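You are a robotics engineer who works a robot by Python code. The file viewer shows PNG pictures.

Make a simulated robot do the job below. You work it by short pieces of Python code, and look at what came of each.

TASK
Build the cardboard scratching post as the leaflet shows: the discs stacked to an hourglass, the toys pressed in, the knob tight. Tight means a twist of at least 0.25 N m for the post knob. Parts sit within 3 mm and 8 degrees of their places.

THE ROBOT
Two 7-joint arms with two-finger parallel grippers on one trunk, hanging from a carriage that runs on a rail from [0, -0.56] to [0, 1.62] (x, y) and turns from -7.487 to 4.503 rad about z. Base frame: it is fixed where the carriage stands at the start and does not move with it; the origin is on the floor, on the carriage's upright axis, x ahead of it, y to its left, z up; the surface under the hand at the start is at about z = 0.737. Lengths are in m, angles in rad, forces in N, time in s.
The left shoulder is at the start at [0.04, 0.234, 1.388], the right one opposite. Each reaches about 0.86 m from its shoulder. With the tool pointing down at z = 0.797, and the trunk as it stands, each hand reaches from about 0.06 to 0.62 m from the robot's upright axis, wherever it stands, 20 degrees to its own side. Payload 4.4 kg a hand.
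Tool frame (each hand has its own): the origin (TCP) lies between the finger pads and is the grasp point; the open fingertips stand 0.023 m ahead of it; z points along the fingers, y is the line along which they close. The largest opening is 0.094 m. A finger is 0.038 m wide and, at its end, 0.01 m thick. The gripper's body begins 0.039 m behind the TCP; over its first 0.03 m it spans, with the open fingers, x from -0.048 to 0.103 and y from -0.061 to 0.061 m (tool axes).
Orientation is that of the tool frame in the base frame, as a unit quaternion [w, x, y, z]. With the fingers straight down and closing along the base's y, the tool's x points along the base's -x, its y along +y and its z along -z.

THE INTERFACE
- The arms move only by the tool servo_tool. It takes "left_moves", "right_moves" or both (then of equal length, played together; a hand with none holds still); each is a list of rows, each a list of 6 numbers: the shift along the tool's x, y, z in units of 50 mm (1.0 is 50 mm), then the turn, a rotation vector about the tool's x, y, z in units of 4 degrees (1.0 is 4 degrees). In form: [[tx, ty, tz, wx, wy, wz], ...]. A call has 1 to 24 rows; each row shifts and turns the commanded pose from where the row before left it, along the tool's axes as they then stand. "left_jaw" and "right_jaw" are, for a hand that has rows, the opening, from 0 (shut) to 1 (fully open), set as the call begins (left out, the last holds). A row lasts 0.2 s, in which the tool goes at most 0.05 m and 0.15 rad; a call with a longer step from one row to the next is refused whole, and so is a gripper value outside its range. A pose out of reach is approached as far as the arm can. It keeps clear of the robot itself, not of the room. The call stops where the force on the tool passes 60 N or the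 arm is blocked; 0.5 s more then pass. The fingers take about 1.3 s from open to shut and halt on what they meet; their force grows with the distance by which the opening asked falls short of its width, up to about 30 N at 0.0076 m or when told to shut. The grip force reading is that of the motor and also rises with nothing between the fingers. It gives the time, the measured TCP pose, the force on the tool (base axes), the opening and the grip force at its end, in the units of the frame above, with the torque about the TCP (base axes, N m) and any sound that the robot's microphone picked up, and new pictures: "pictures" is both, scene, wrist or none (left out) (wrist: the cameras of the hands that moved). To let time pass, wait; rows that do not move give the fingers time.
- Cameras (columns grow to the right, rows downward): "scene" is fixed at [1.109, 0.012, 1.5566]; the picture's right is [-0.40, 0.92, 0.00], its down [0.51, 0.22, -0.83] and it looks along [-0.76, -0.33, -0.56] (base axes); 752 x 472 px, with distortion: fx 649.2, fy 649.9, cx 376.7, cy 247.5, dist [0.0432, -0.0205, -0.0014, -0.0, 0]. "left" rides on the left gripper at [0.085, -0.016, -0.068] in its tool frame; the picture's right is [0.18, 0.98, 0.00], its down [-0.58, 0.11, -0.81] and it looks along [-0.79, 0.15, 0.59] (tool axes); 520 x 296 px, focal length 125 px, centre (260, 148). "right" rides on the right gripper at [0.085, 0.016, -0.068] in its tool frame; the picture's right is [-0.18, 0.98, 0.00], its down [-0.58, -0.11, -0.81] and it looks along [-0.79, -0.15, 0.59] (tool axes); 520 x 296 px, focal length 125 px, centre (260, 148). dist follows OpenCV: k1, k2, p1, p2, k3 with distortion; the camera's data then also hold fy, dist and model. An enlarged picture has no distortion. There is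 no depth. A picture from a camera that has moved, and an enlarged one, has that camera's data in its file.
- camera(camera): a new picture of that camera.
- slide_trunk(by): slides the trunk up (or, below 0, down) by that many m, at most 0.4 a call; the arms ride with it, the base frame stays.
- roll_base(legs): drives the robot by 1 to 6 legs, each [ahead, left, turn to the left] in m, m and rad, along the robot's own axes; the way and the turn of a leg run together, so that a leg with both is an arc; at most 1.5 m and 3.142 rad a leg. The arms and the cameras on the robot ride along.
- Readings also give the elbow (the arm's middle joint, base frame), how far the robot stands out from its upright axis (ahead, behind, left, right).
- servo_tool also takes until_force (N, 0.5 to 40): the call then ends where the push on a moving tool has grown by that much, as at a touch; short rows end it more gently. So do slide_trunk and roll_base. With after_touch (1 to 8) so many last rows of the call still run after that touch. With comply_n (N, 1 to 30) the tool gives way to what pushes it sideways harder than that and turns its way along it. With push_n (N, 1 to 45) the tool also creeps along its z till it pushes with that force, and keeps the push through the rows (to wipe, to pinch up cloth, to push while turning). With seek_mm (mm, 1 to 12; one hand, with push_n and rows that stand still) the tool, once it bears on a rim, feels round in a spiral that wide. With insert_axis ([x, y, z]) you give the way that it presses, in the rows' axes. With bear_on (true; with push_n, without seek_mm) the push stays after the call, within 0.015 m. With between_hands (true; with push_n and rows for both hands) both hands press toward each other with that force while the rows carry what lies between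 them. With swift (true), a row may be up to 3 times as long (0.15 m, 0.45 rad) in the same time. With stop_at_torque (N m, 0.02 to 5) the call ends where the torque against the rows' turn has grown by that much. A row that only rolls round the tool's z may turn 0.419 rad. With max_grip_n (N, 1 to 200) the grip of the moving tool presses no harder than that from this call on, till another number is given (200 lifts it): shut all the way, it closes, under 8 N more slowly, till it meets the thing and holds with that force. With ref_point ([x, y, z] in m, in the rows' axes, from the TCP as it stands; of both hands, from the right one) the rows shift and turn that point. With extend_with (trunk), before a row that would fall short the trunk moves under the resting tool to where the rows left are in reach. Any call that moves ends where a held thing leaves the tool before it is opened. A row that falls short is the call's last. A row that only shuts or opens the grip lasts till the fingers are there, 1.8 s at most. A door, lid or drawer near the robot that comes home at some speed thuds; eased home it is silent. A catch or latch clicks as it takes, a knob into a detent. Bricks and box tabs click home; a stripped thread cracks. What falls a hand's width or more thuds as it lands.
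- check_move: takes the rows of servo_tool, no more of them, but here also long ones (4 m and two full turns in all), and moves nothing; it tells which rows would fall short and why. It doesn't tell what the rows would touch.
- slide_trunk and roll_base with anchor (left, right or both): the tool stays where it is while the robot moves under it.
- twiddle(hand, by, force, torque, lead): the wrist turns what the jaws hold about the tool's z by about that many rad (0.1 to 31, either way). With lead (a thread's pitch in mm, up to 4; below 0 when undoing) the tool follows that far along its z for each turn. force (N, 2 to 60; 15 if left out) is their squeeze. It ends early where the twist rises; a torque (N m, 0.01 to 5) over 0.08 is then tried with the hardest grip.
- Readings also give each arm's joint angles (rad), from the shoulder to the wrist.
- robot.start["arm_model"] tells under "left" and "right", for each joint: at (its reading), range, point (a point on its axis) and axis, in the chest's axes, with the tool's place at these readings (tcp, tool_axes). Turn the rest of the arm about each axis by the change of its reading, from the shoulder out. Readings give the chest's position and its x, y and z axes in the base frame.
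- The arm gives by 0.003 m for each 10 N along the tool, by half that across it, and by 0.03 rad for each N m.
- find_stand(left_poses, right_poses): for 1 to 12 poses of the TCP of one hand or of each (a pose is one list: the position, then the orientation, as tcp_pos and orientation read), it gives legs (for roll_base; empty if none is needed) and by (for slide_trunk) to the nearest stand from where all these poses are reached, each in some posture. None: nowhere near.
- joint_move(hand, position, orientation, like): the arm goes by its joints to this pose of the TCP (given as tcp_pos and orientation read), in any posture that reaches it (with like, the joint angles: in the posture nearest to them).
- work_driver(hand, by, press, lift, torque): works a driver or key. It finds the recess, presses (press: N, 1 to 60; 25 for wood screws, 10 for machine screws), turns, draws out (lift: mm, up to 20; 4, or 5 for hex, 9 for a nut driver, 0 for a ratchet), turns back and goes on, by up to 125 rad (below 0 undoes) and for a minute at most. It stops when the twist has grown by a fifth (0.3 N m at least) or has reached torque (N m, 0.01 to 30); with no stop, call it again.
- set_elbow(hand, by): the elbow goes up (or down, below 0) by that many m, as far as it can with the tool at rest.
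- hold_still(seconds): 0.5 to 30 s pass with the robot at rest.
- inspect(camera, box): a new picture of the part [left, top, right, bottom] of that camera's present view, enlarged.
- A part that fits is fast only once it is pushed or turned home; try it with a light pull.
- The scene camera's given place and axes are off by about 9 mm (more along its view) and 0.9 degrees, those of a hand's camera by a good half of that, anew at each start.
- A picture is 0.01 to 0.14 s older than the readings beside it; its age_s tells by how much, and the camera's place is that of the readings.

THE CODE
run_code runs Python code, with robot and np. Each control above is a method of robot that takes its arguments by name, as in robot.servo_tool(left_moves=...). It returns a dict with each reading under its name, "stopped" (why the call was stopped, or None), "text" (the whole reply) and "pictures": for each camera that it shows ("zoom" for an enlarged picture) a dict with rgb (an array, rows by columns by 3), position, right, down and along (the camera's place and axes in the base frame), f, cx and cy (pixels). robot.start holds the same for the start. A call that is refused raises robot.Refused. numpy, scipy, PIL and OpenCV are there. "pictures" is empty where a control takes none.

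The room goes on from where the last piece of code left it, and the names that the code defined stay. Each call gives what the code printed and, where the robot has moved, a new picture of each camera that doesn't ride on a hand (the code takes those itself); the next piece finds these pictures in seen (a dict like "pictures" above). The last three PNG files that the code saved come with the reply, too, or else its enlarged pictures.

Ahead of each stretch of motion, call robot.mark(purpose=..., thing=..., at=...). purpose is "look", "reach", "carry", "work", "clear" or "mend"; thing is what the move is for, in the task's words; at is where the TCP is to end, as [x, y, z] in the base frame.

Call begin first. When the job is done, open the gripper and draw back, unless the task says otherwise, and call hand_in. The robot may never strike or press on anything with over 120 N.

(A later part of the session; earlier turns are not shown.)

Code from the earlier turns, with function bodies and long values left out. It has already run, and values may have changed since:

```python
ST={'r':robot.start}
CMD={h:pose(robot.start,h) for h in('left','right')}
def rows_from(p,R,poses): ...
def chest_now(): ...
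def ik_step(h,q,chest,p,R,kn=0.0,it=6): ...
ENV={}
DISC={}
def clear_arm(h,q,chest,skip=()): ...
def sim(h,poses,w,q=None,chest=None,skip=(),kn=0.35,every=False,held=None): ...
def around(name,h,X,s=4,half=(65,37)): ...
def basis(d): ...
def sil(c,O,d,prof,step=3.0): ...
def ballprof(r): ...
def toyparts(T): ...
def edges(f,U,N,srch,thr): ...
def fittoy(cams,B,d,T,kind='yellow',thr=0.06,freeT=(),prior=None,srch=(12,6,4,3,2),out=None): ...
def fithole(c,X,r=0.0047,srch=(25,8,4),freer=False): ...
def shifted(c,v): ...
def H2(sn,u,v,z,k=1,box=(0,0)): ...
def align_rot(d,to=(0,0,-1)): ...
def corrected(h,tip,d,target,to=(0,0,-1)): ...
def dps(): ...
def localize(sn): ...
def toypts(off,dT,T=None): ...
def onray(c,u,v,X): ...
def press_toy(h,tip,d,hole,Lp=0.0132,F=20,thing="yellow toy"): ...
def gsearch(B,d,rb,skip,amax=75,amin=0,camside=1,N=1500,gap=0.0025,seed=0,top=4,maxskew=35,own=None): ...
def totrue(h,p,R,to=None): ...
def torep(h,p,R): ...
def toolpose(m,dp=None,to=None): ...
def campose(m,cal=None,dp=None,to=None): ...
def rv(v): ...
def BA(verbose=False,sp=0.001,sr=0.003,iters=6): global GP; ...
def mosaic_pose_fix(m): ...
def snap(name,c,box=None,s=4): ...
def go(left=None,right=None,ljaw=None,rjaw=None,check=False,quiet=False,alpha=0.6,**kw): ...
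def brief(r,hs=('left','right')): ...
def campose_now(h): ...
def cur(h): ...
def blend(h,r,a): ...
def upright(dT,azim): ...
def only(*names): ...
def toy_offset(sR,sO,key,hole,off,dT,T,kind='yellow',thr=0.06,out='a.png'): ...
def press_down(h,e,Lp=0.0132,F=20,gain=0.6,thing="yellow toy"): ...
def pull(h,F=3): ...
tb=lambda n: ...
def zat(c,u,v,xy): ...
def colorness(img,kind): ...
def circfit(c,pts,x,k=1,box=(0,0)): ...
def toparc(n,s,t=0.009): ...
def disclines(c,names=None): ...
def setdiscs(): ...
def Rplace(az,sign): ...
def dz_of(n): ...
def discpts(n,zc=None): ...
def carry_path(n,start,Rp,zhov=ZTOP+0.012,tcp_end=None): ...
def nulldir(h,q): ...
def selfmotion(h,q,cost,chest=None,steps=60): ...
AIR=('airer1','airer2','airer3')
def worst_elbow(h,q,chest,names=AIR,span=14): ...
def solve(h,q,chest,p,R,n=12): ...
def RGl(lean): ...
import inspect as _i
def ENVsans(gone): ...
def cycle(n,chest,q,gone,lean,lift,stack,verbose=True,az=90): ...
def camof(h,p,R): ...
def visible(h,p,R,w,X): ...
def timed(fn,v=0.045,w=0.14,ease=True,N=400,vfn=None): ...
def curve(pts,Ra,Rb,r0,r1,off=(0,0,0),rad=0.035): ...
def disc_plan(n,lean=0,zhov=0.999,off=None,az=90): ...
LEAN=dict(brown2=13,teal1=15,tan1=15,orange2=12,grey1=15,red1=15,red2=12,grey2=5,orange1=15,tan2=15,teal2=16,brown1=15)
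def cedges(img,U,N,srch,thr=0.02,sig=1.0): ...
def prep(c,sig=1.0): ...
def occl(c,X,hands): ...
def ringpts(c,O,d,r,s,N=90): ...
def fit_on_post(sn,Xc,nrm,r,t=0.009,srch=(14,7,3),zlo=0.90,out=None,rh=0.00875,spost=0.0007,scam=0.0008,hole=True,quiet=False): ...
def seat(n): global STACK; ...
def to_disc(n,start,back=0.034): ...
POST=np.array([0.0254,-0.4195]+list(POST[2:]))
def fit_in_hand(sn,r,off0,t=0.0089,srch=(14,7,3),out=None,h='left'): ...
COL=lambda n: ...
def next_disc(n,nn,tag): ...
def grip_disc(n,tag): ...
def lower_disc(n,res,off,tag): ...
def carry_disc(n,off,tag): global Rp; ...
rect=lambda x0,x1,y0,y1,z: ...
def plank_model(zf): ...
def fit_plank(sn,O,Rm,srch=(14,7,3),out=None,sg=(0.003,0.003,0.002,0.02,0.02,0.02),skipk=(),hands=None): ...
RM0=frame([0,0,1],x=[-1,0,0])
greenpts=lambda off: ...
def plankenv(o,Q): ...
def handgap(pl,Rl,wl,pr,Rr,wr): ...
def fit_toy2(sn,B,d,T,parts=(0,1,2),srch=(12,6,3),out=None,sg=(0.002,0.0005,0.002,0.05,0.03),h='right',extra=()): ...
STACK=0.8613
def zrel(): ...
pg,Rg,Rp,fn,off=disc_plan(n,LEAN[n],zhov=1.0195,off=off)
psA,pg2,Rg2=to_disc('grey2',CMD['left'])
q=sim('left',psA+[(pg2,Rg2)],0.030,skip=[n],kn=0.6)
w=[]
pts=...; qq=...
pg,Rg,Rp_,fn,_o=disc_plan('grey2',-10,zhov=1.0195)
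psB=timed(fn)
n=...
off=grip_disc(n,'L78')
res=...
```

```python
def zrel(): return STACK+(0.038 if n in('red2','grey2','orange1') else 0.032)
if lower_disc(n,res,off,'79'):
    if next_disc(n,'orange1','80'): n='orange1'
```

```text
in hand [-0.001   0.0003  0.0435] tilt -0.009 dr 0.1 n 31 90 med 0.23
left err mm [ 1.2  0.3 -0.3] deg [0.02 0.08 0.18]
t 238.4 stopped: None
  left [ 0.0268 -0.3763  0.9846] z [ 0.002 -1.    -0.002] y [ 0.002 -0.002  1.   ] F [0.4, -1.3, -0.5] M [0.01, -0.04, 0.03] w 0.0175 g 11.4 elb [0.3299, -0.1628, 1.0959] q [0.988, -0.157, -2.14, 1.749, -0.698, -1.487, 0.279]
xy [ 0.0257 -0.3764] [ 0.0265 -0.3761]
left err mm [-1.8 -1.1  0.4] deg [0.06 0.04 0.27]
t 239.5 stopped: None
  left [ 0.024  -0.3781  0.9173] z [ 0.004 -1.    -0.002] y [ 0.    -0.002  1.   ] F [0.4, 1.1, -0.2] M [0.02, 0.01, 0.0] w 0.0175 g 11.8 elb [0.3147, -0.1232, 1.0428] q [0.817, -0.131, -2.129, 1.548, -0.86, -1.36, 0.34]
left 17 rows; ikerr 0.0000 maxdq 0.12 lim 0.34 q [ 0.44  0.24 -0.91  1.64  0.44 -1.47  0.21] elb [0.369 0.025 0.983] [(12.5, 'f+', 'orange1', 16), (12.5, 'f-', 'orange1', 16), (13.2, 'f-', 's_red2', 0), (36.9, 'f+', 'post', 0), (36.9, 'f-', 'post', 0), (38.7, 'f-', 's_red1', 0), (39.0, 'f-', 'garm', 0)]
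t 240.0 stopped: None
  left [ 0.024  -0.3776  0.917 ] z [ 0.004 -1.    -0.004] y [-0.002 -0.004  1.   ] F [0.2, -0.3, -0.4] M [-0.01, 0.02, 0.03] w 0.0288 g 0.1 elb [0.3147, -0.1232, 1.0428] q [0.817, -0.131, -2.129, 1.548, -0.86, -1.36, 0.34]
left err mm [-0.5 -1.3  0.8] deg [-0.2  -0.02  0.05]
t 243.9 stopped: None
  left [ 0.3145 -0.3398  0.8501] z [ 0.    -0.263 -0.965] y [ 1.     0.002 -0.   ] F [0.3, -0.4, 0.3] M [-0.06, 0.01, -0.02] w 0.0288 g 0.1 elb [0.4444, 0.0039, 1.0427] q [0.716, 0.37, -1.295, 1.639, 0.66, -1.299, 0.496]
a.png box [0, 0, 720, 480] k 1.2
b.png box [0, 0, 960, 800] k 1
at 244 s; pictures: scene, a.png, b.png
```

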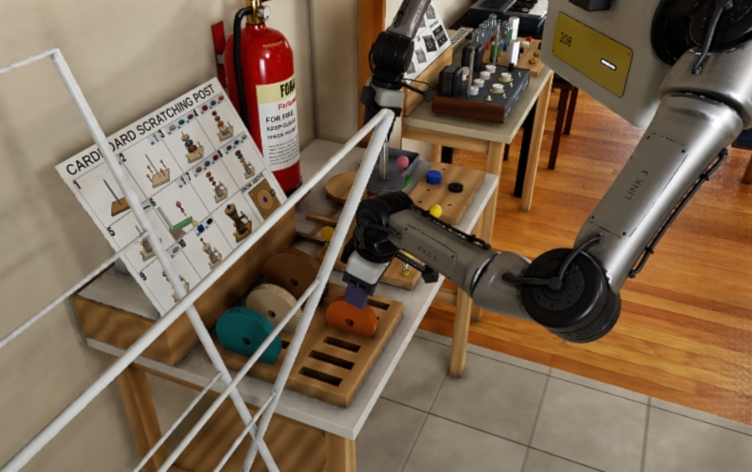

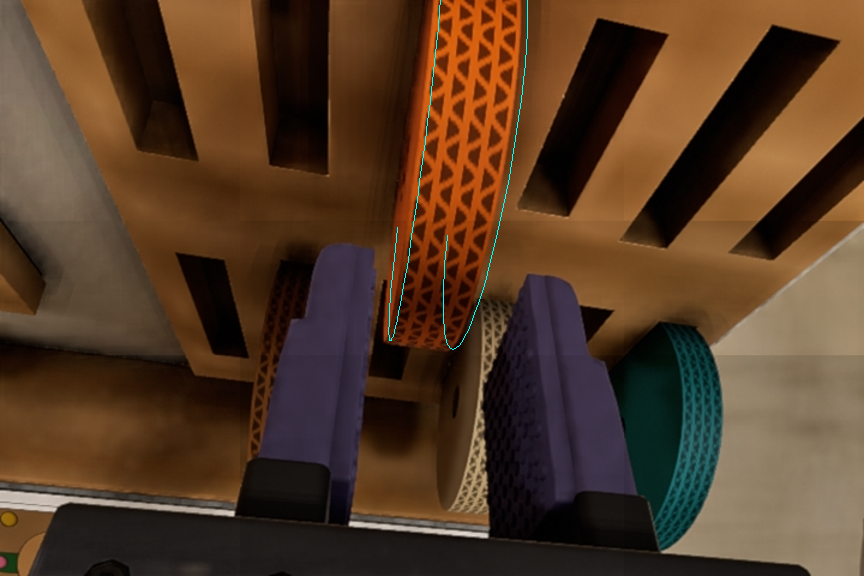

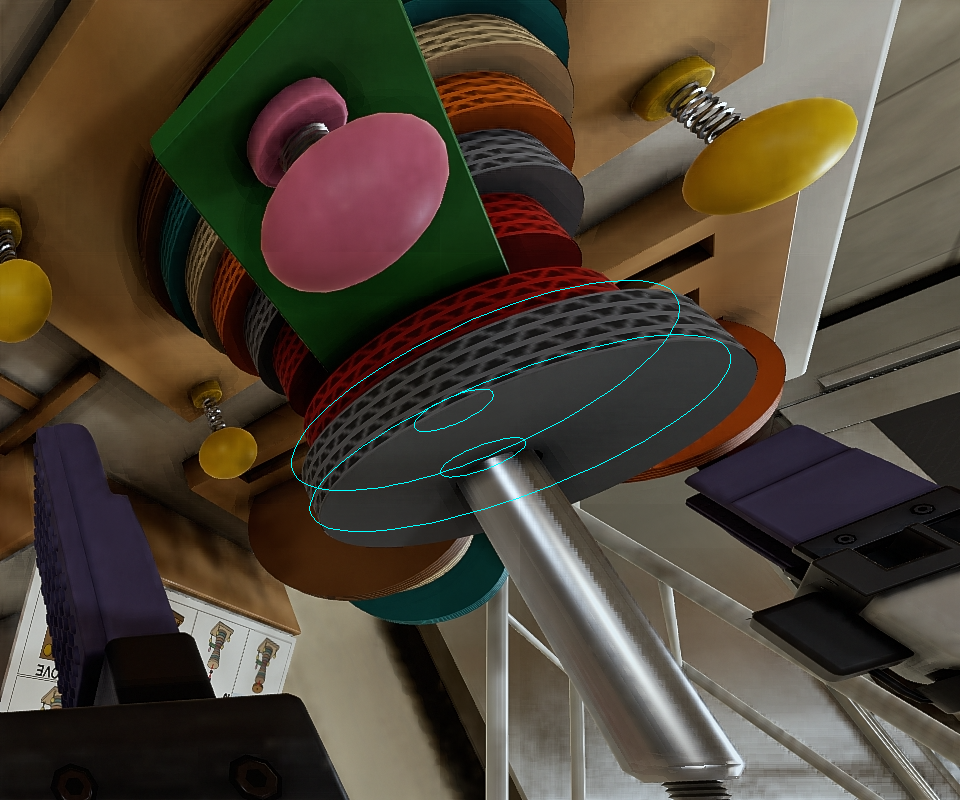

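```python
DISC['orange1'][0]-=0.0005
off=grip_disc(n,'L81')
if off is not None and abs(ST['r']['left_gripper_width']-0.0178)<0.001:
    res=carry_disc(n,off,'82')
```

```text
left err mm [0.8 0.8 1. ] deg [ 0.16  0.15 -0.01]
t 244.8 stopped: None
  left [ 0.3146 -0.3469  0.8191] z [-0.003 -0.257 -0.966] y [ 1.     0.    -0.003] F [0.2, 0.3, 1.1] M [0.03, -0.02, -0.01] w 0.0288 g 0.1 elb [0.4298, -0.0055, 1.0319] q [0.693, 0.332, -1.307, 1.525, 0.646, -1.227, 0.457]
t 246.0 stopped: None
  left [ 0.3144 -0.3471  0.8191] z [-0.004 -0.256 -0.967] y [ 1.    -0.    -0.004] F [-0.2, -0.2, -0.2] M [0.02, 0.03, 0.01] w 0.018 g 11.7 elb [0.4298, -0.0055, 1.0319] q [0.693, 0.332, -1.306, 1.525, 0.646, -1.227, 0.457]
in hand [-0.0016  0.0005  0.0492] tilt -0.016 dr 0.03 n 34 113 med 0.66
b.png box [0, 0, 640, 800] k 1
left 17 rows; ikerr 0.0000 maxdq 0.13 lim 0.35 q [ 0.55  0.01 -1.67  1.85 -0.92 -1.11 -0.2 ] elb [ 0.31  -0.048  0.988] [(3.7, 'held', 'rack', 0), (17.7, 'f-', 'post', 16), (29.2, 'held', 'post', 14), (29.2, 'held', 'brown1', 1), (31.4, 'held', 'table', 0), (33.2, 'f+', 'post', 16), (43.5, 'held', 'tan2', 0)]
left err mm [ 1.8  0.5 -2.5] deg [ 0.1  -0.1  -0.03]
t 249.8 stopped: None
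  left [ 0.0288 -0.3694  1.0178] z [-0.001 -1.    -0.002] y [-0.001 -0.002  1.   ] F [0.0, 0.2, -0.7] M [0.03, 0.03, 0.0] w 0.018 g 11.2 elb [0.3435, -0.1585, 1.0973] q [0.995, -0.12, -2.068, 1.855, -0.688, -1.492, 0.176]
disc-post mm [2.06 2.89] z 1.0167 nrm [ 0.    -0.007  1.   ] shift [ 0.8  2.4 -0.2] post [ 0.5 -0.1] dr,dt,drh,drp [-0.4  -0.08  0.01 -0.49] cams [-0.6  0.7  1.  -0.2 -0.7 -1. ]
at 250 s; pictures: scene, b.png, a.png
```

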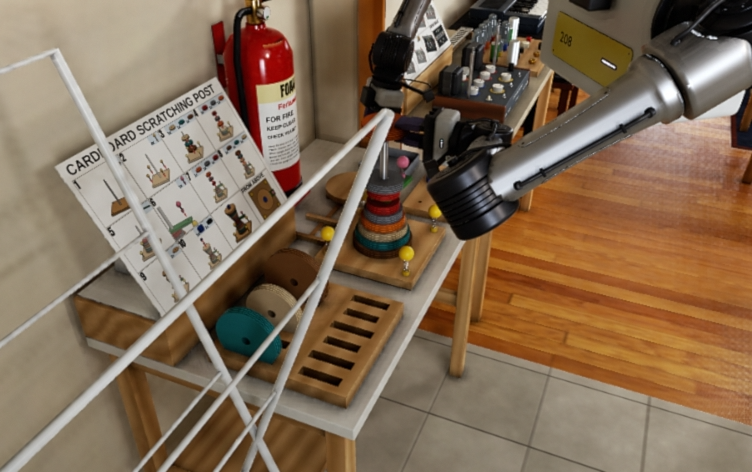

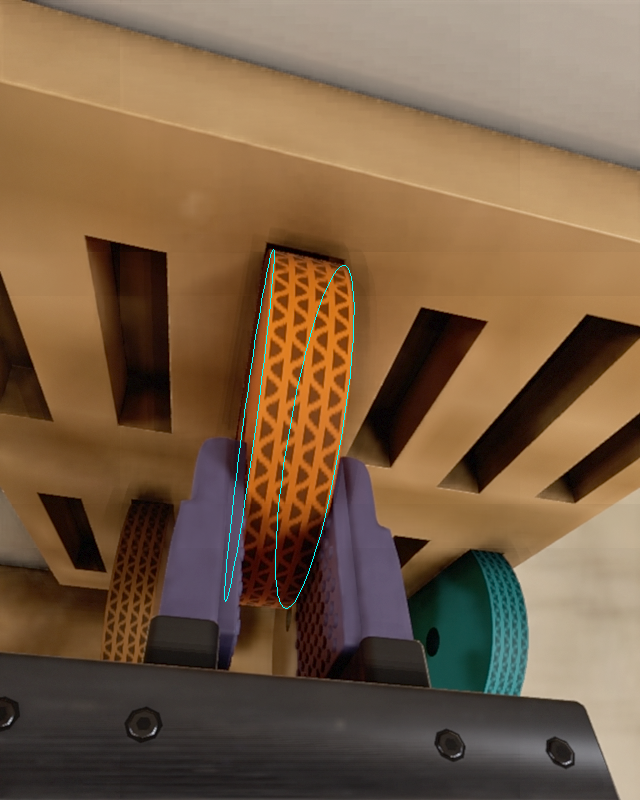

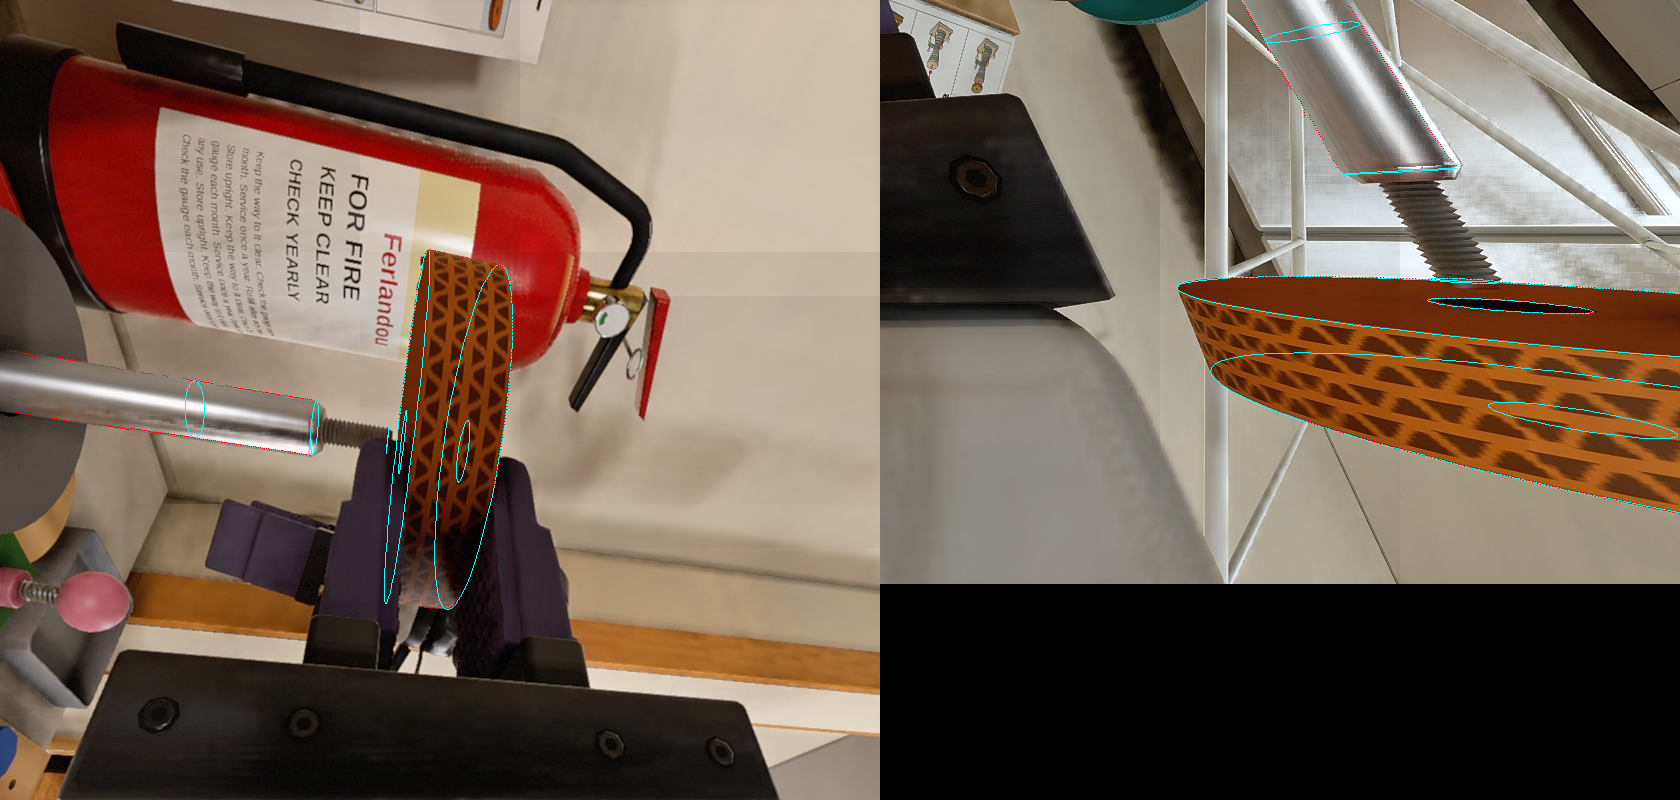

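```python
psA,_,_=to_disc('tan2',(np.array([0.027,-0.3712,zrel()]),Rp)); _=sim('left',psA,0.030,q=[0.817,-0.131,-2.129,1.548,-0.86,-1.36,0.34],skip=[n],kn=0.6)
if lower_disc(n,res,off,'82'):
    if next_disc(n,'tan2','83'): n='tan2'
```

```text
left 17 rows; ikerr 0.0000 maxdq 0.18 lim 0.38 q [ 0.74 -0.01 -0.89  1.05  0.53 -1.31  0.05] elb [ 0.356 -0.103  1.044] [(12.5, 'f-', 'tan2', 16), (12.5, 'f+', 'tan2', 16), (13.2, 'f-', 's_grey2', 0), (31.0, 'f-', 's_red2', 0), (34.5, 'f-', 'brown1', 13), (42.2, 'f+', 'post', 0), (42.2, 'f-', 'post', 0)]
in hand [-0.0016 -0.0002  0.0487] tilt 0.007 dr 0.03 n 33 113 med 0.23
left err mm [-0.9 -0.5  0.9] deg [0.14 0.03 0.01]
t 251.5 stopped: None
  left [ 0.026  -0.3729  0.9882] z [-0.001 -1.    -0.002] y [ 0.002 -0.002  1.   ] F [-0.3, 0.5, -0.6] M [-0.02, -0.01, -0.01] w 0.018 g 11.2 elb [0.3328, -0.1517, 1.0888] q [0.956, -0.133, -2.105, 1.77, -0.724, -1.464, 0.234]
xy [ 0.0267 -0.3721] [ 0.027  -0.3707]
left err mm [-0.5  0.   0.6] deg [0.23 0.02 0.02]
t 252.7 stopped: None
  left [ 0.0259 -0.3721  0.9361] z [ 0.001 -1.    -0.004] y [ 0.    -0.004  1.   ] F [1.0, -0.5, 0.2] M [-0.01, 0.01, 0.0] w 0.018 g 11.2 elb [0.3214, -0.1391, 1.0617] q [0.874, -0.134, -2.15, 1.627, -0.806, -1.41, 0.321]
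left 17 rows; ikerr 0.0000 maxdq 0.18 lim 0.34 q [ 0.74 -0.01 -0.89  1.05  0.53 -1.31  0.05] elb [ 0.356 -0.103  1.044] [(12.5, 'f-', 'tan2', 16), (12.5, 'f+', 'tan2', 16), (13.2, 'f-', 's_grey2', 0), (30.5, 'f-', 's_red2', 0), (34.5, 'f-', 'brown1', 13), (41.7, 'f+', 'post', 0), (41.7, 'f-', 'post', 0)]
t 253.5 stopped: None
  left [ 0.0274 -0.3722  0.935 ] z [-0.003 -1.    -0.004] y [-0.001 -0.004  1.   ] F [-0.2, -1.0, -2.1] M [0.04, 0.01, -0.02] w 0.0292 g 1.2 elb [0.3196, -0.137, 1.059] q [0.874, -0.136, -2.15, 1.625, -0.806, -1.41, 0.321]
left err mm [-0.9  0.2  1.2] deg [-0.18 -0.17  0.13]
t 257.4 stopped: None
  left [ 0.3558 -0.4708  0.8627] z [ 0.003 -0.263 -0.965] y [1.    0.002 0.003] F [0.0, 0.0, 0.3] M [0.05, 0.01, 0.02] w 0.0284 g 0.0 elb [0.3996, -0.1101, 1.0845] q [0.913, 0.086, -1.276, 1.051, 0.831, -1.166, 0.241]
a.png box [0, 0, 720, 480] k 1.2
b.png box [0, 0, 960, 800] k 1
at 257 s; pictures: scene, a.png, b.png
```

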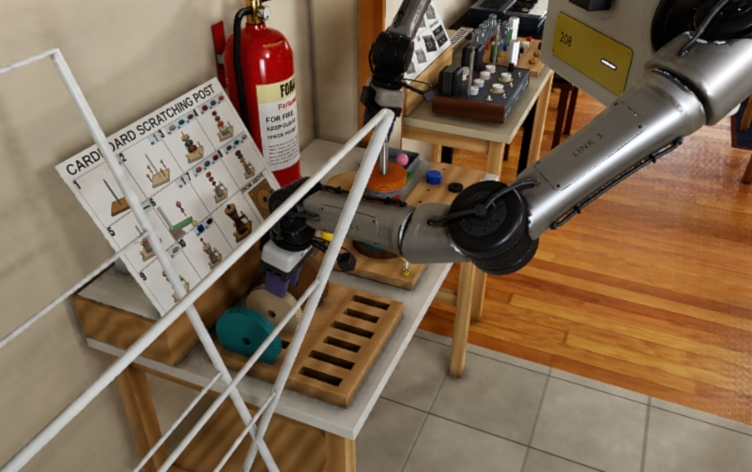

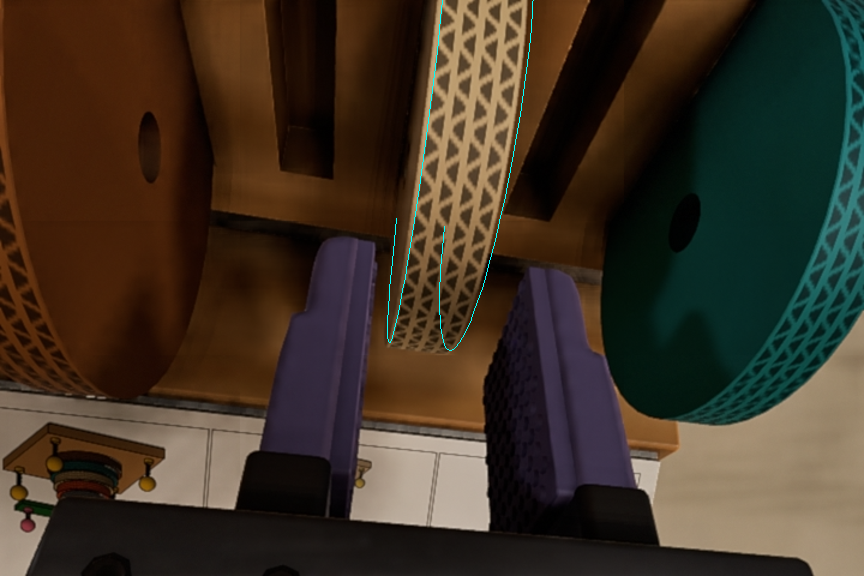

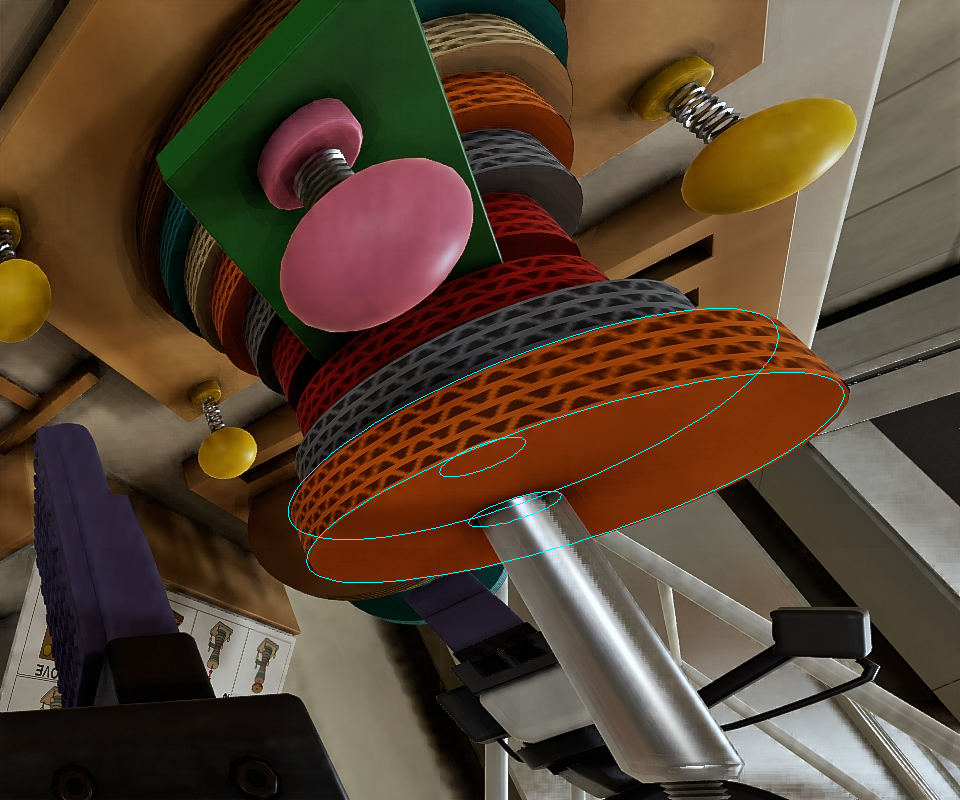

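```python
ENV['garm']=plankenv(np.r_[POST[:2],0.8563],RM0)
off=grip_disc(n,'L84')
if off is not None and abs(ST['r']['left_gripper_width']-0.0178)<0.001:
    res=carry_disc(n,off,'85')
```

```text
left err mm [-1.1  0.3 -0.2] deg [-0.2  -0.18  0.12]
t 258.3 stopped: None
  left [ 0.3545 -0.4789  0.8297] z [ 0.003 -0.263 -0.965] y [1.    0.002 0.003] F [-0.1, -0.6, -0.7] M [-0.02, 0.01, -0.01] w 0.0284 g 0.1 elb [0.3783, -0.123, 1.0801] q [0.894, 0.016, -1.276, 0.88, 0.831, -1.075, 0.169]
t 259.4 stopped: None
  left [ 0.355  -0.479   0.8298] z [-0.001 -0.256 -0.967] y [ 1.     0.    -0.001] F [0.9, 0.5, 0.3] M [0.01, 0.02, -0.02] w 0.0179 g 10.1 elb [0.3762, -0.1265, 1.0814] q [0.897, 0.01, -1.272, 0.869, 0.838, -1.08, 0.161]
in hand [-0.0018  0.0012  0.0565] tilt -0.014 dr -0.07 n 33 132 med 0.5
b.png box [0, 0, 640, 800] k 1
left 18 rows; ikerr 0.0000 maxdq 0.15 lim 0.41 q [ 0.61  0.01 -1.74  1.88 -0.9  -1.18 -0.16] elb [ 0.321 -0.06   0.998] [(2.3, 'held', 'rack', 0), (25.0, 'f-', 'post', 17), (30.0, 'held', 'table', 0), (30.7, 'held', 'post', 15), (38.1, 'f+', 'post', 17), (40.0, 'held', 'brown1', 5), (49.8, 'body', 'brown1', 0)]
left err mm [ 3.1 -0.9  1.1] deg [ 0.07  0.21 -0.05]
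t 263.5 stopped: None
  left [ 0.0304 -0.364   1.0211] z [-0.002 -1.    -0.002] y [ 0.003 -0.002  1.   ] F [-0.1, -0.4, -0.7] M [-0.01, -0.01, -0.01] w 0.0178 g 10.1 elb [0.3408, -0.1676, 1.1122] q [1.047, -0.143, -2.117, 1.878, -0.651, -1.546, 0.229]
disc-post mm [3.83 2.6 ] z 1.0203 nrm [0.005 0.    1.   ] shift [ 1.3  3.7 -0.2] post [0.5 0.2] dr,dt,drh,drp [-0.26 -0.32  0.02 -0.45] cams [-0.2 -0.2  0.1 -0.6 -0.4 -0.2]
at 263 s; pictures: scene, b.png, a.png
```

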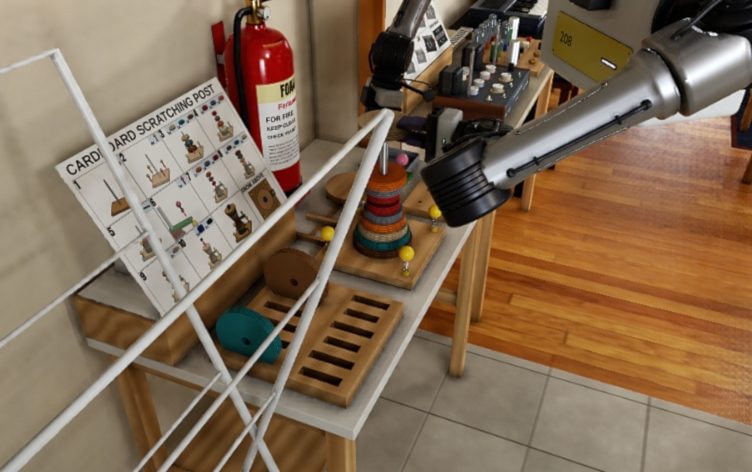

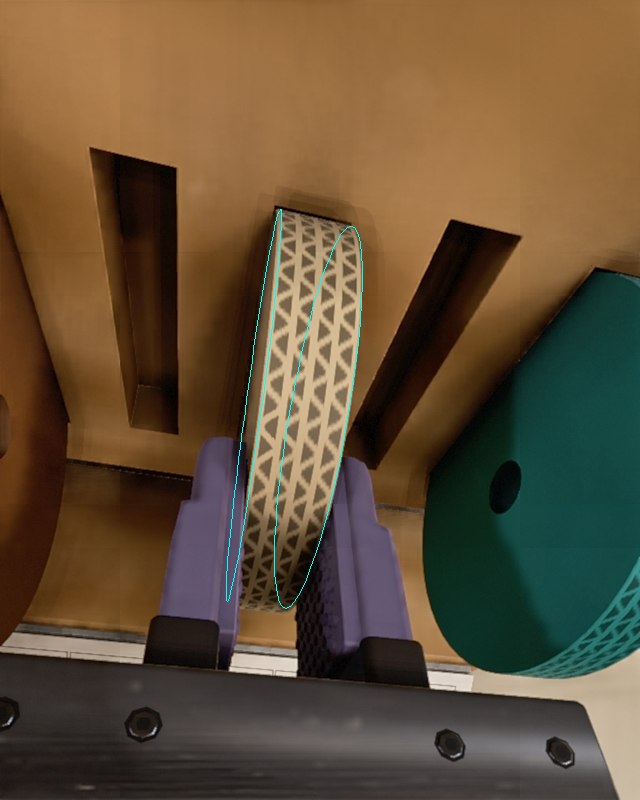

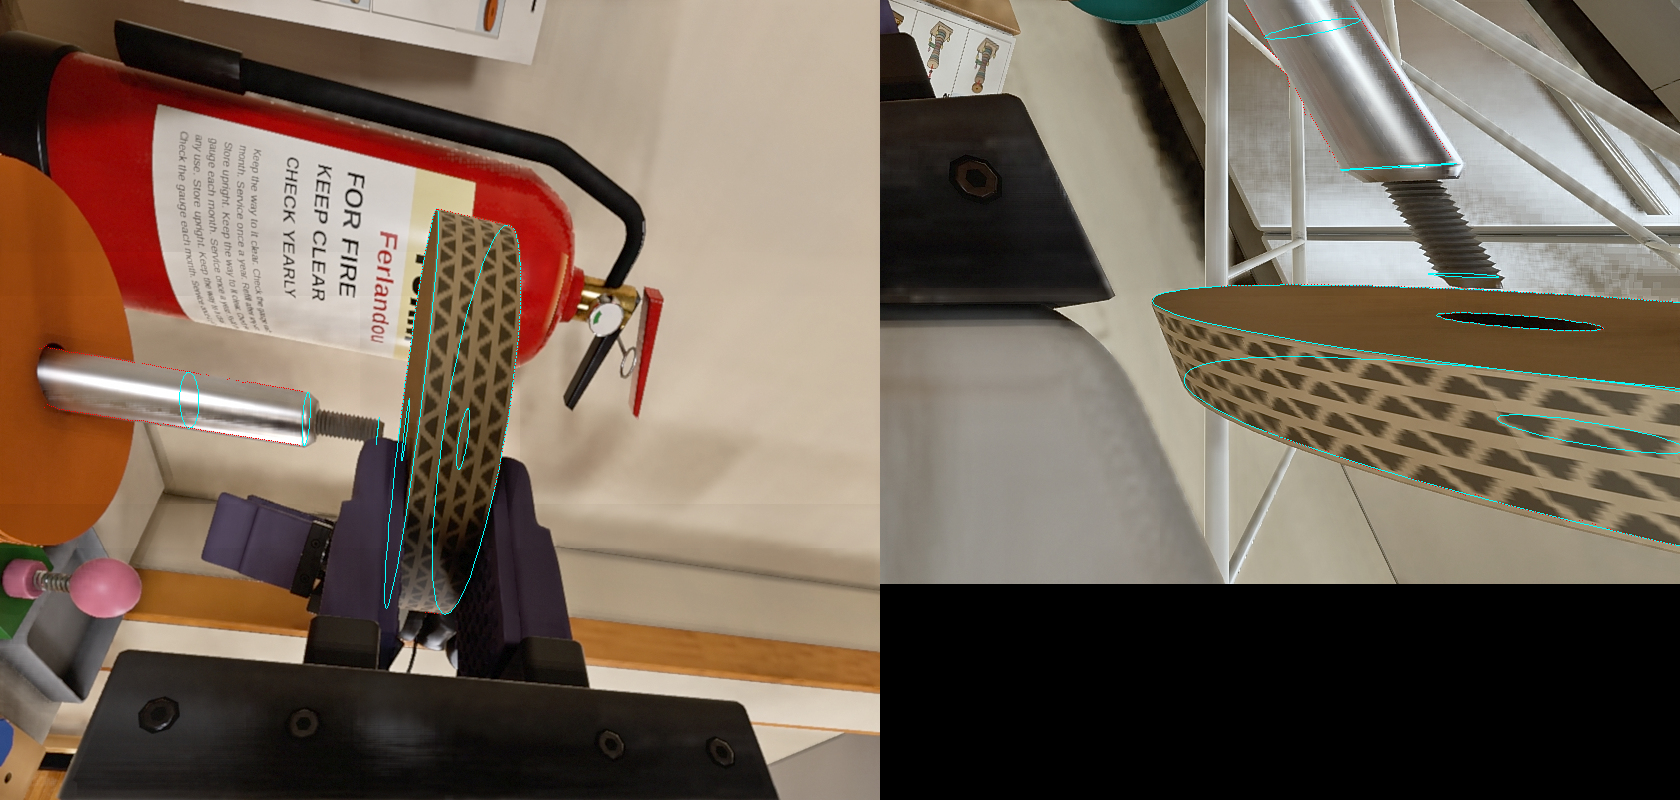

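```python
O,d,P,x=res; O2=O.copy(); O2[:2]=P[:2]+1.18*(O-P)[:2]; res=(O2,d,P,x)
psA,pg2,Rg2=to_disc('teal2',(np.array([0.027,-0.366,zrel()]),Rp)); qq=np.array([0.874,-0.134,-2.15,1.627,-0.806,-1.41,0.321]); _=sim('left',psA+[(pg2,Rg2)],0.030,q=qq,skip=[n],kn=0.6)
w=[]
for p,R in psA+[(pg2,Rg2)]:
    qq,_,_,pts=ik_step('left',qq,chest_now(),p,R,0.8); w.append((round(clear_arm('left',qq,chest_now(),only(*AIR))[0][0]*1000),round(worst_elbow('left',qq,chest_now())[0]*1000)))
print(w[-8:])
ok=lower_disc(n,res,off,'85'); print(ok)
```

```text
left 18 rows; ikerr 0.0000 maxdq 0.23 lim 0.37 q [ 0.85  0.01 -0.91  0.75  0.69 -1.12 -0.14] elb [ 0.379 -0.121  1.077] [(6.0, 'f+', 'teal2', 17), (6.0, 'f-', 'teal2', 17), (9.1, 'f-', 's_orange1', 0), (25.2, 'f-', 's_grey2', 0), (40.1, 'body', 'teal2', 17), (40.7, 'f-', 's_red2', 0), (45.3, 'box', 'teal2', 17)]
[(195, 107), (167, 89), (140, 69), (110, 50), (78, 32), (57, 23), (59, 28), (61, 44)]
in hand [-0.0014  0.0003  0.0543] tilt -0.003 dr 0.14 n 34 134 med 0.25
left err mm [-0.4  0.1 -0. ] deg [ 0.24  0.2  -0.  ]
t 265.4 stopped: None
  left [ 0.0255 -0.3662  0.9857] z [-0.002 -1.    -0.004] y [ 0.003 -0.004  1.   ] F [0.1, -0.8, -0.2] M [-0.01, 0.0, 0.03] w 0.0178 g 9.3 elb [0.3328, -0.1543, 1.0849] q [0.958, -0.134, -2.126, 1.778, -0.726, -1.487, 0.248]
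xy [ 0.026  -0.3657] [ 0.027  -0.3642]
left err mm [-0.1 -0.2 -0.6] deg [ 0.07  0.3  -0.04]
t 266.2 stopped: None
  left [ 0.0259 -0.3652  0.9472] z [-0.002 -1.    -0.002] y [ 0.006 -0.002  1.   ] F [0.6, -2.4, 0.2] M [0.01, 0.0, 0.06] w 0.0178 g 9.9 elb [0.3254, -0.14, 1.0646] q [0.899, -0.134, -2.162, 1.676, -0.789, -1.45, 0.314]
True
at 266 s; pictures: scene
```

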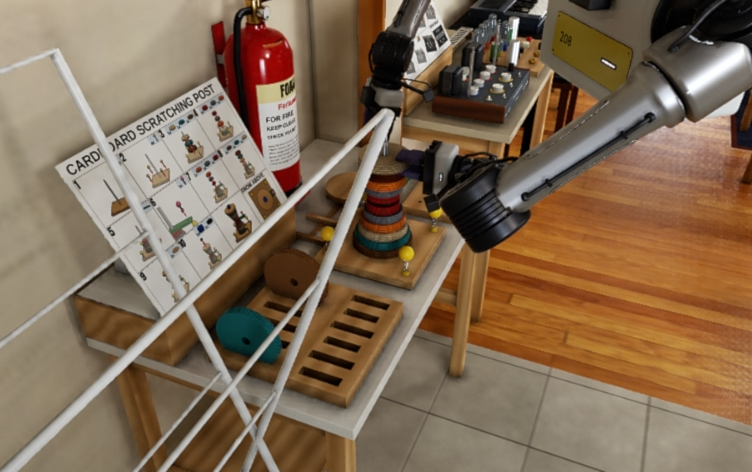

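```python
if next_disc(n,'teal2','86'): n='teal2'
pg,Rg,_,_,_o=disc_plan(n,LEAN[n]); print(robot.check_move(left_moves=rows_from(*CMD['left'],[(pg,Rg)]))['text'])
```

```text
left 17 rows; ikerr 0.0000 maxdq 0.23 lim 0.34 q [ 0.84  0.09 -0.91  0.94  0.7  -1.23 -0.07] elb [ 0.399 -0.102  1.073] [(9.9, 'f-', 's_orange1', 0), (12.5, 'f-', 'teal2', 16), (12.5, 'f+', 'teal2', 16), (25.2, 'f-', 's_grey2', 0), (40.7, 'f-', 's_red2', 0), (47.2, 'f+', 's_orange1', 0), (48.0, 'f+', 'post', 0)]
t 267.1 stopped: None
  left [ 0.0266 -0.3644  0.9473] z [-0.001 -1.    -0.002] y [ 0.005 -0.002  1.   ] F [0.5, 1.3, -0.6] M [0.02, -0.05, 0.0] w 0.0297 g 0.2 elb [0.3254, -0.14, 1.0646] q [0.899, -0.133, -2.162, 1.679, -0.787, -1.45, 0.311]
left err mm [ 0.1 -0.9  1. ] deg [-0.04  0.09 -0.12]
t 271.0 stopped: None
  left [ 0.4404 -0.4683  0.8745] z [-0.003 -0.276 -0.961] y [ 1.    -0.003 -0.002] F [0.7, 0.2, 0.1] M [0.02, -0.03, -0.01] w 0.0296 g 0.1 elb [0.435, -0.1102, 1.1221] q [1.033, 0.161, -1.379, 0.922, 1.065, -1.049, 0.082]
a.png box [0, 0, 720, 480] k 1.2
b.png box [0, 0, 960, 800] k 1
every row is in reach
at 271 s; pictures: scene, a.png, b.png
```

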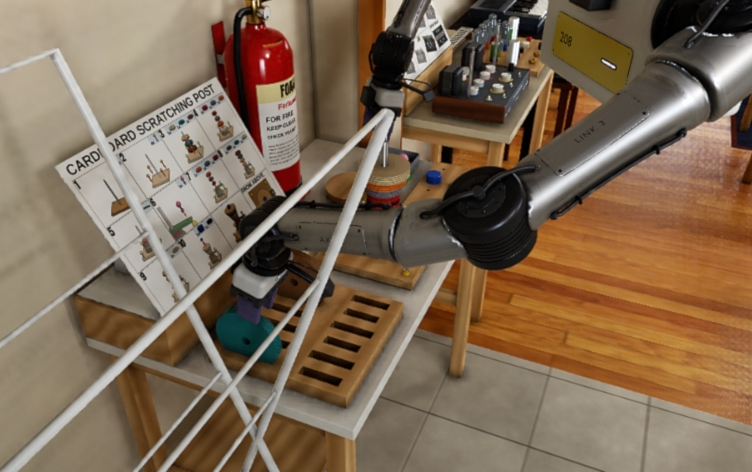

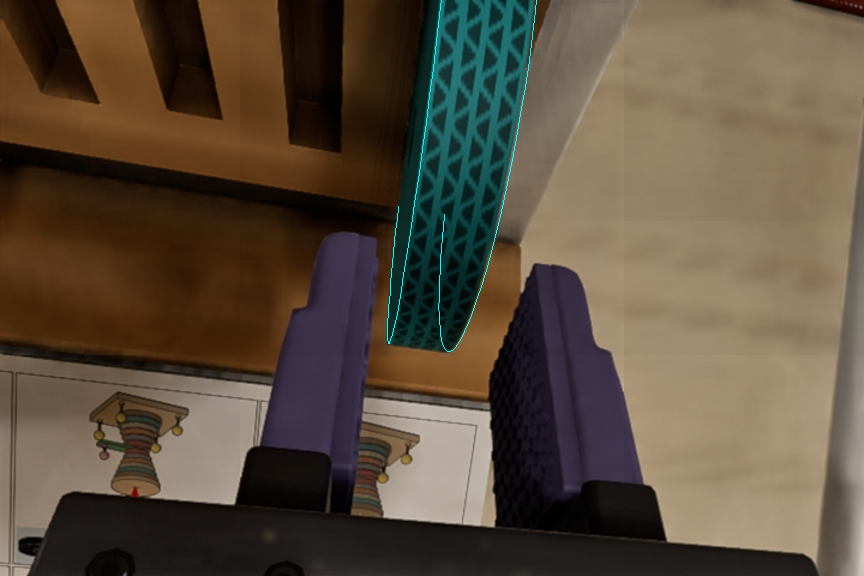

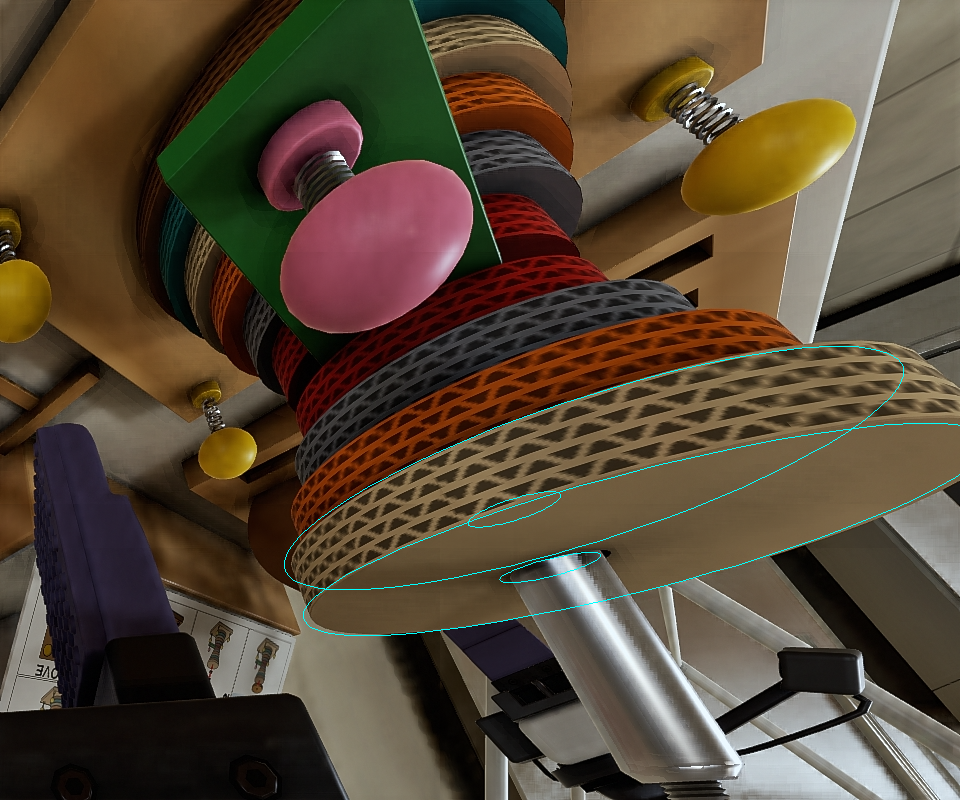

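```python
exec(_i.getsource(carry_disc).replace("out='a.png',quiet=True","out='a.png',quiet=True,zlo=STACK+0.006"))
off=grip_disc(n,'L87')
if off is not None and abs(ST['r']['left_gripper_width']-0.0178)<0.001:
    res=carry_disc(n,off,'88')
```

```text
left err mm [-1.8  0.2 -0.5] deg [-0.13 -0.14 -0.17]
t 272.0 stopped: None
  left [ 0.4377 -0.4773  0.8402] z [ 0.002 -0.279 -0.96 ] y [ 1.    -0.003  0.003] F [-0.1, -0.2, 0.0] M [0.01, 0.02, 0.0] w 0.0296 g 0.0 elb [0.4099, -0.1244, 1.1091] q [1.002, 0.08, -1.37, 0.749, 1.072, -0.977, -0.007]
t 273.1 stopped: None
  left [ 0.4377 -0.4774  0.8401] z [ 0.002 -0.279 -0.96 ] y [ 1.    -0.003  0.003] F [-0.6, -0.2, -0.4] M [0.01, -0.02, 0.0] w 0.0177 g 10.9 elb [0.4099, -0.1244, 1.1091] q [1.002, 0.08, -1.37, 0.747, 1.07, -0.977, -0.007]
in hand [-0.0014  0.0005  0.058 ] tilt -0.019 dr 0.09 n 36 157 med 0.37
b.png box [0, 0, 640, 800] k 1
left 17 rows; ikerr 0.0000 maxdq 0.21 lim 0.42 q [ 0.59  0.02 -1.72  1.88 -0.91 -1.17 -0.17] elb [ 0.318 -0.054  0.993] [(6.5, 'held', 'rack', 0), (26.5, 'f-', 'post', 16), (31.6, 'held', 'post', 14), (34.2, 'held', 'table', 0), (39.2, 'f+', 'post', 16), (42.6, 'fore', 'airer1', 1), (44.1, 'body', 's_tan2', 16)]
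left err mm [-0.4 -1.   0.6] deg [ 0.31  0.16 -0.07]
t 277.0 stopped: None
  left [ 0.0263 -0.3622  1.0202] z [-0.002 -1.    -0.004] y [ 0.003 -0.004  1.   ] F [-0.4, 0.0, -1.4] M [0.02, -0.03, 0.0] w 0.0176 g 10.4 elb [0.3405, -0.1717, 1.1086] q [1.051, -0.152, -2.121, 1.88, -0.642, -1.557, 0.225]
disc-post mm [ 4.98 -2.89] z 1.0206 nrm [0.008 0.007 1.   ] shift [ 3.1 -1.4  0.9] post [-2.3  0.6] dr,dt,drh,drp [-0.31 -0.03  0.08 -0.7 ] cams [ 2.4 -0.6  0.6  0.4 -0.1 -0.7]
at 277 s; pictures: scene, b.png, a.png
```

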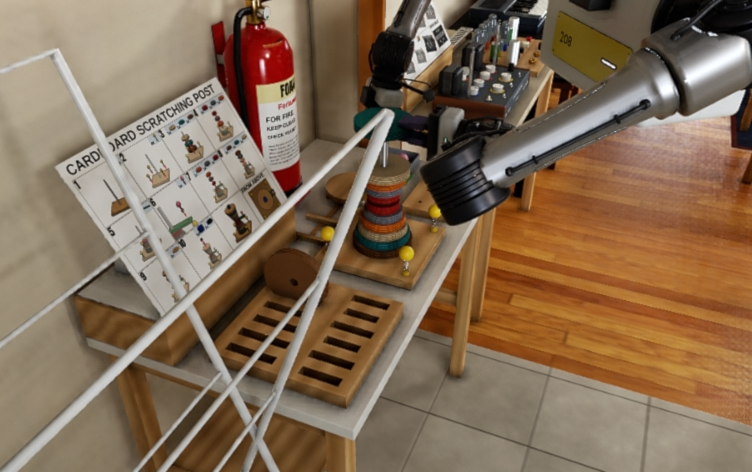

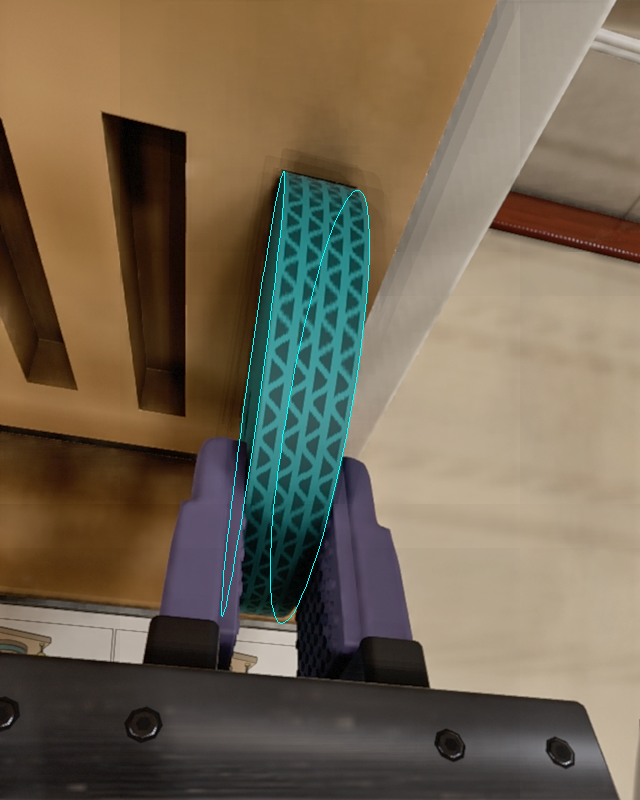

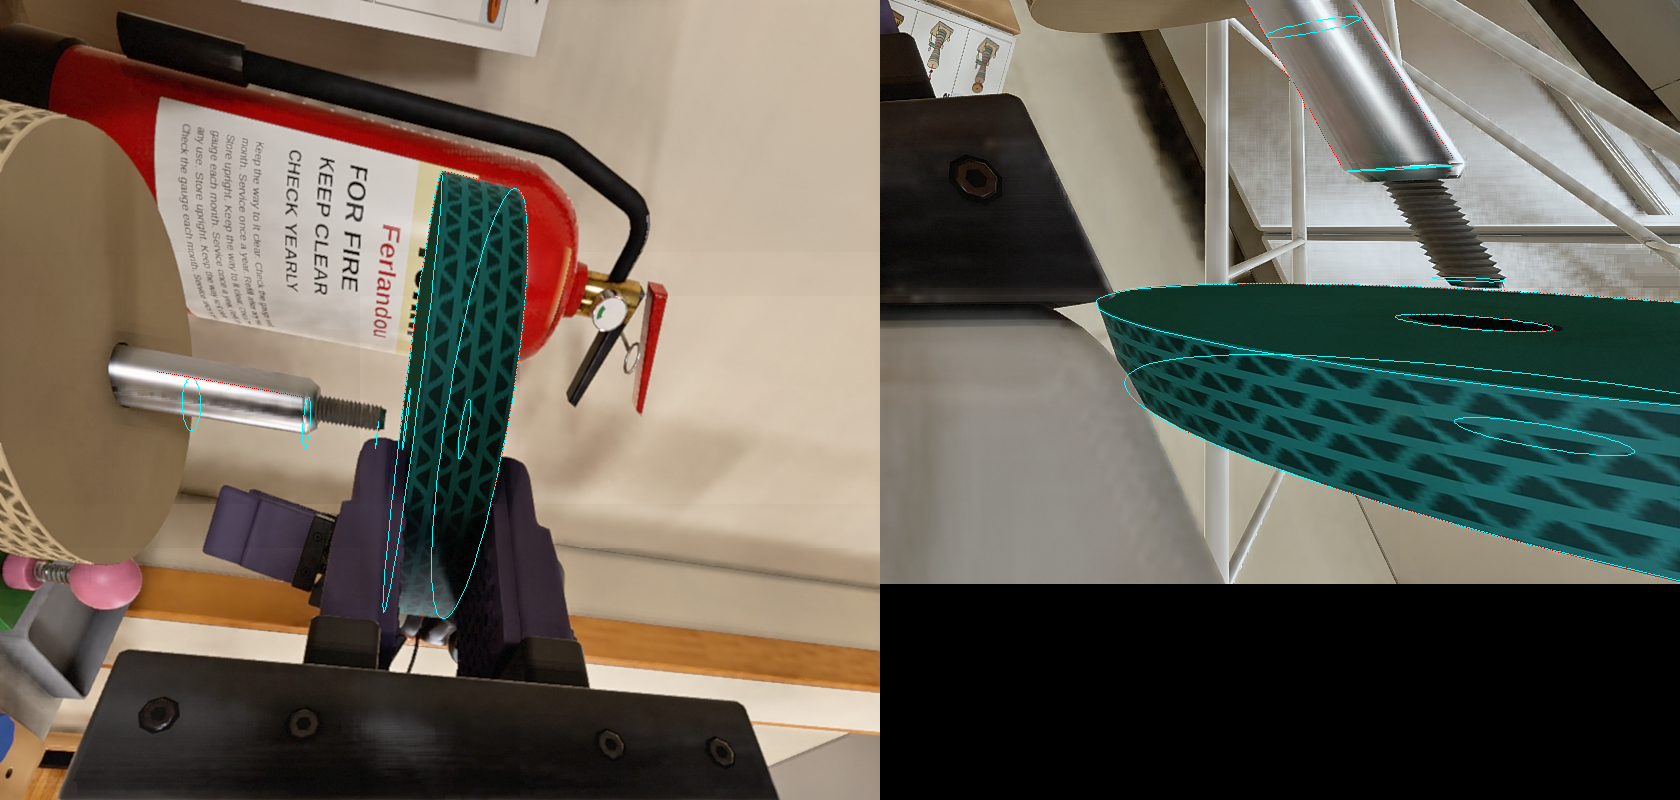

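```python
p,R=cur('left')
res=fit_on_post(['L88','R88'],p+R@(off*[1,0,1])+[0.0008,0,0],R[:,1],DISC[n][3],srch=(8,5,3),out='a.png',zlo=STACK+0.006,spost=0.0004)
```

```text
disc-post mm [-0.37 -2.11] z 1.0202 nrm [0.002 0.002 1.   ] shift [-0.4 -1.   0.4] post [0.3 0.1] dr,dt,drh,drp [-0.19 -0.37 -0.19 -0.5 ] cams [-0.4 -0.   0.3 -0.6 -0.5 -0.3]
    [(0, 'd', 31, np.float64(0.79)), (0, 'd', 158, np.float64(0.23)), (0, 'p', 144, np.float64(0.17)), (1, 'd', 234, np.float64(0.19)), (1, 'h', 47, np.float64(0.22)), (1, 'p', 176, np.float64(0.62))]
at 277 s; pictures: a.png
```

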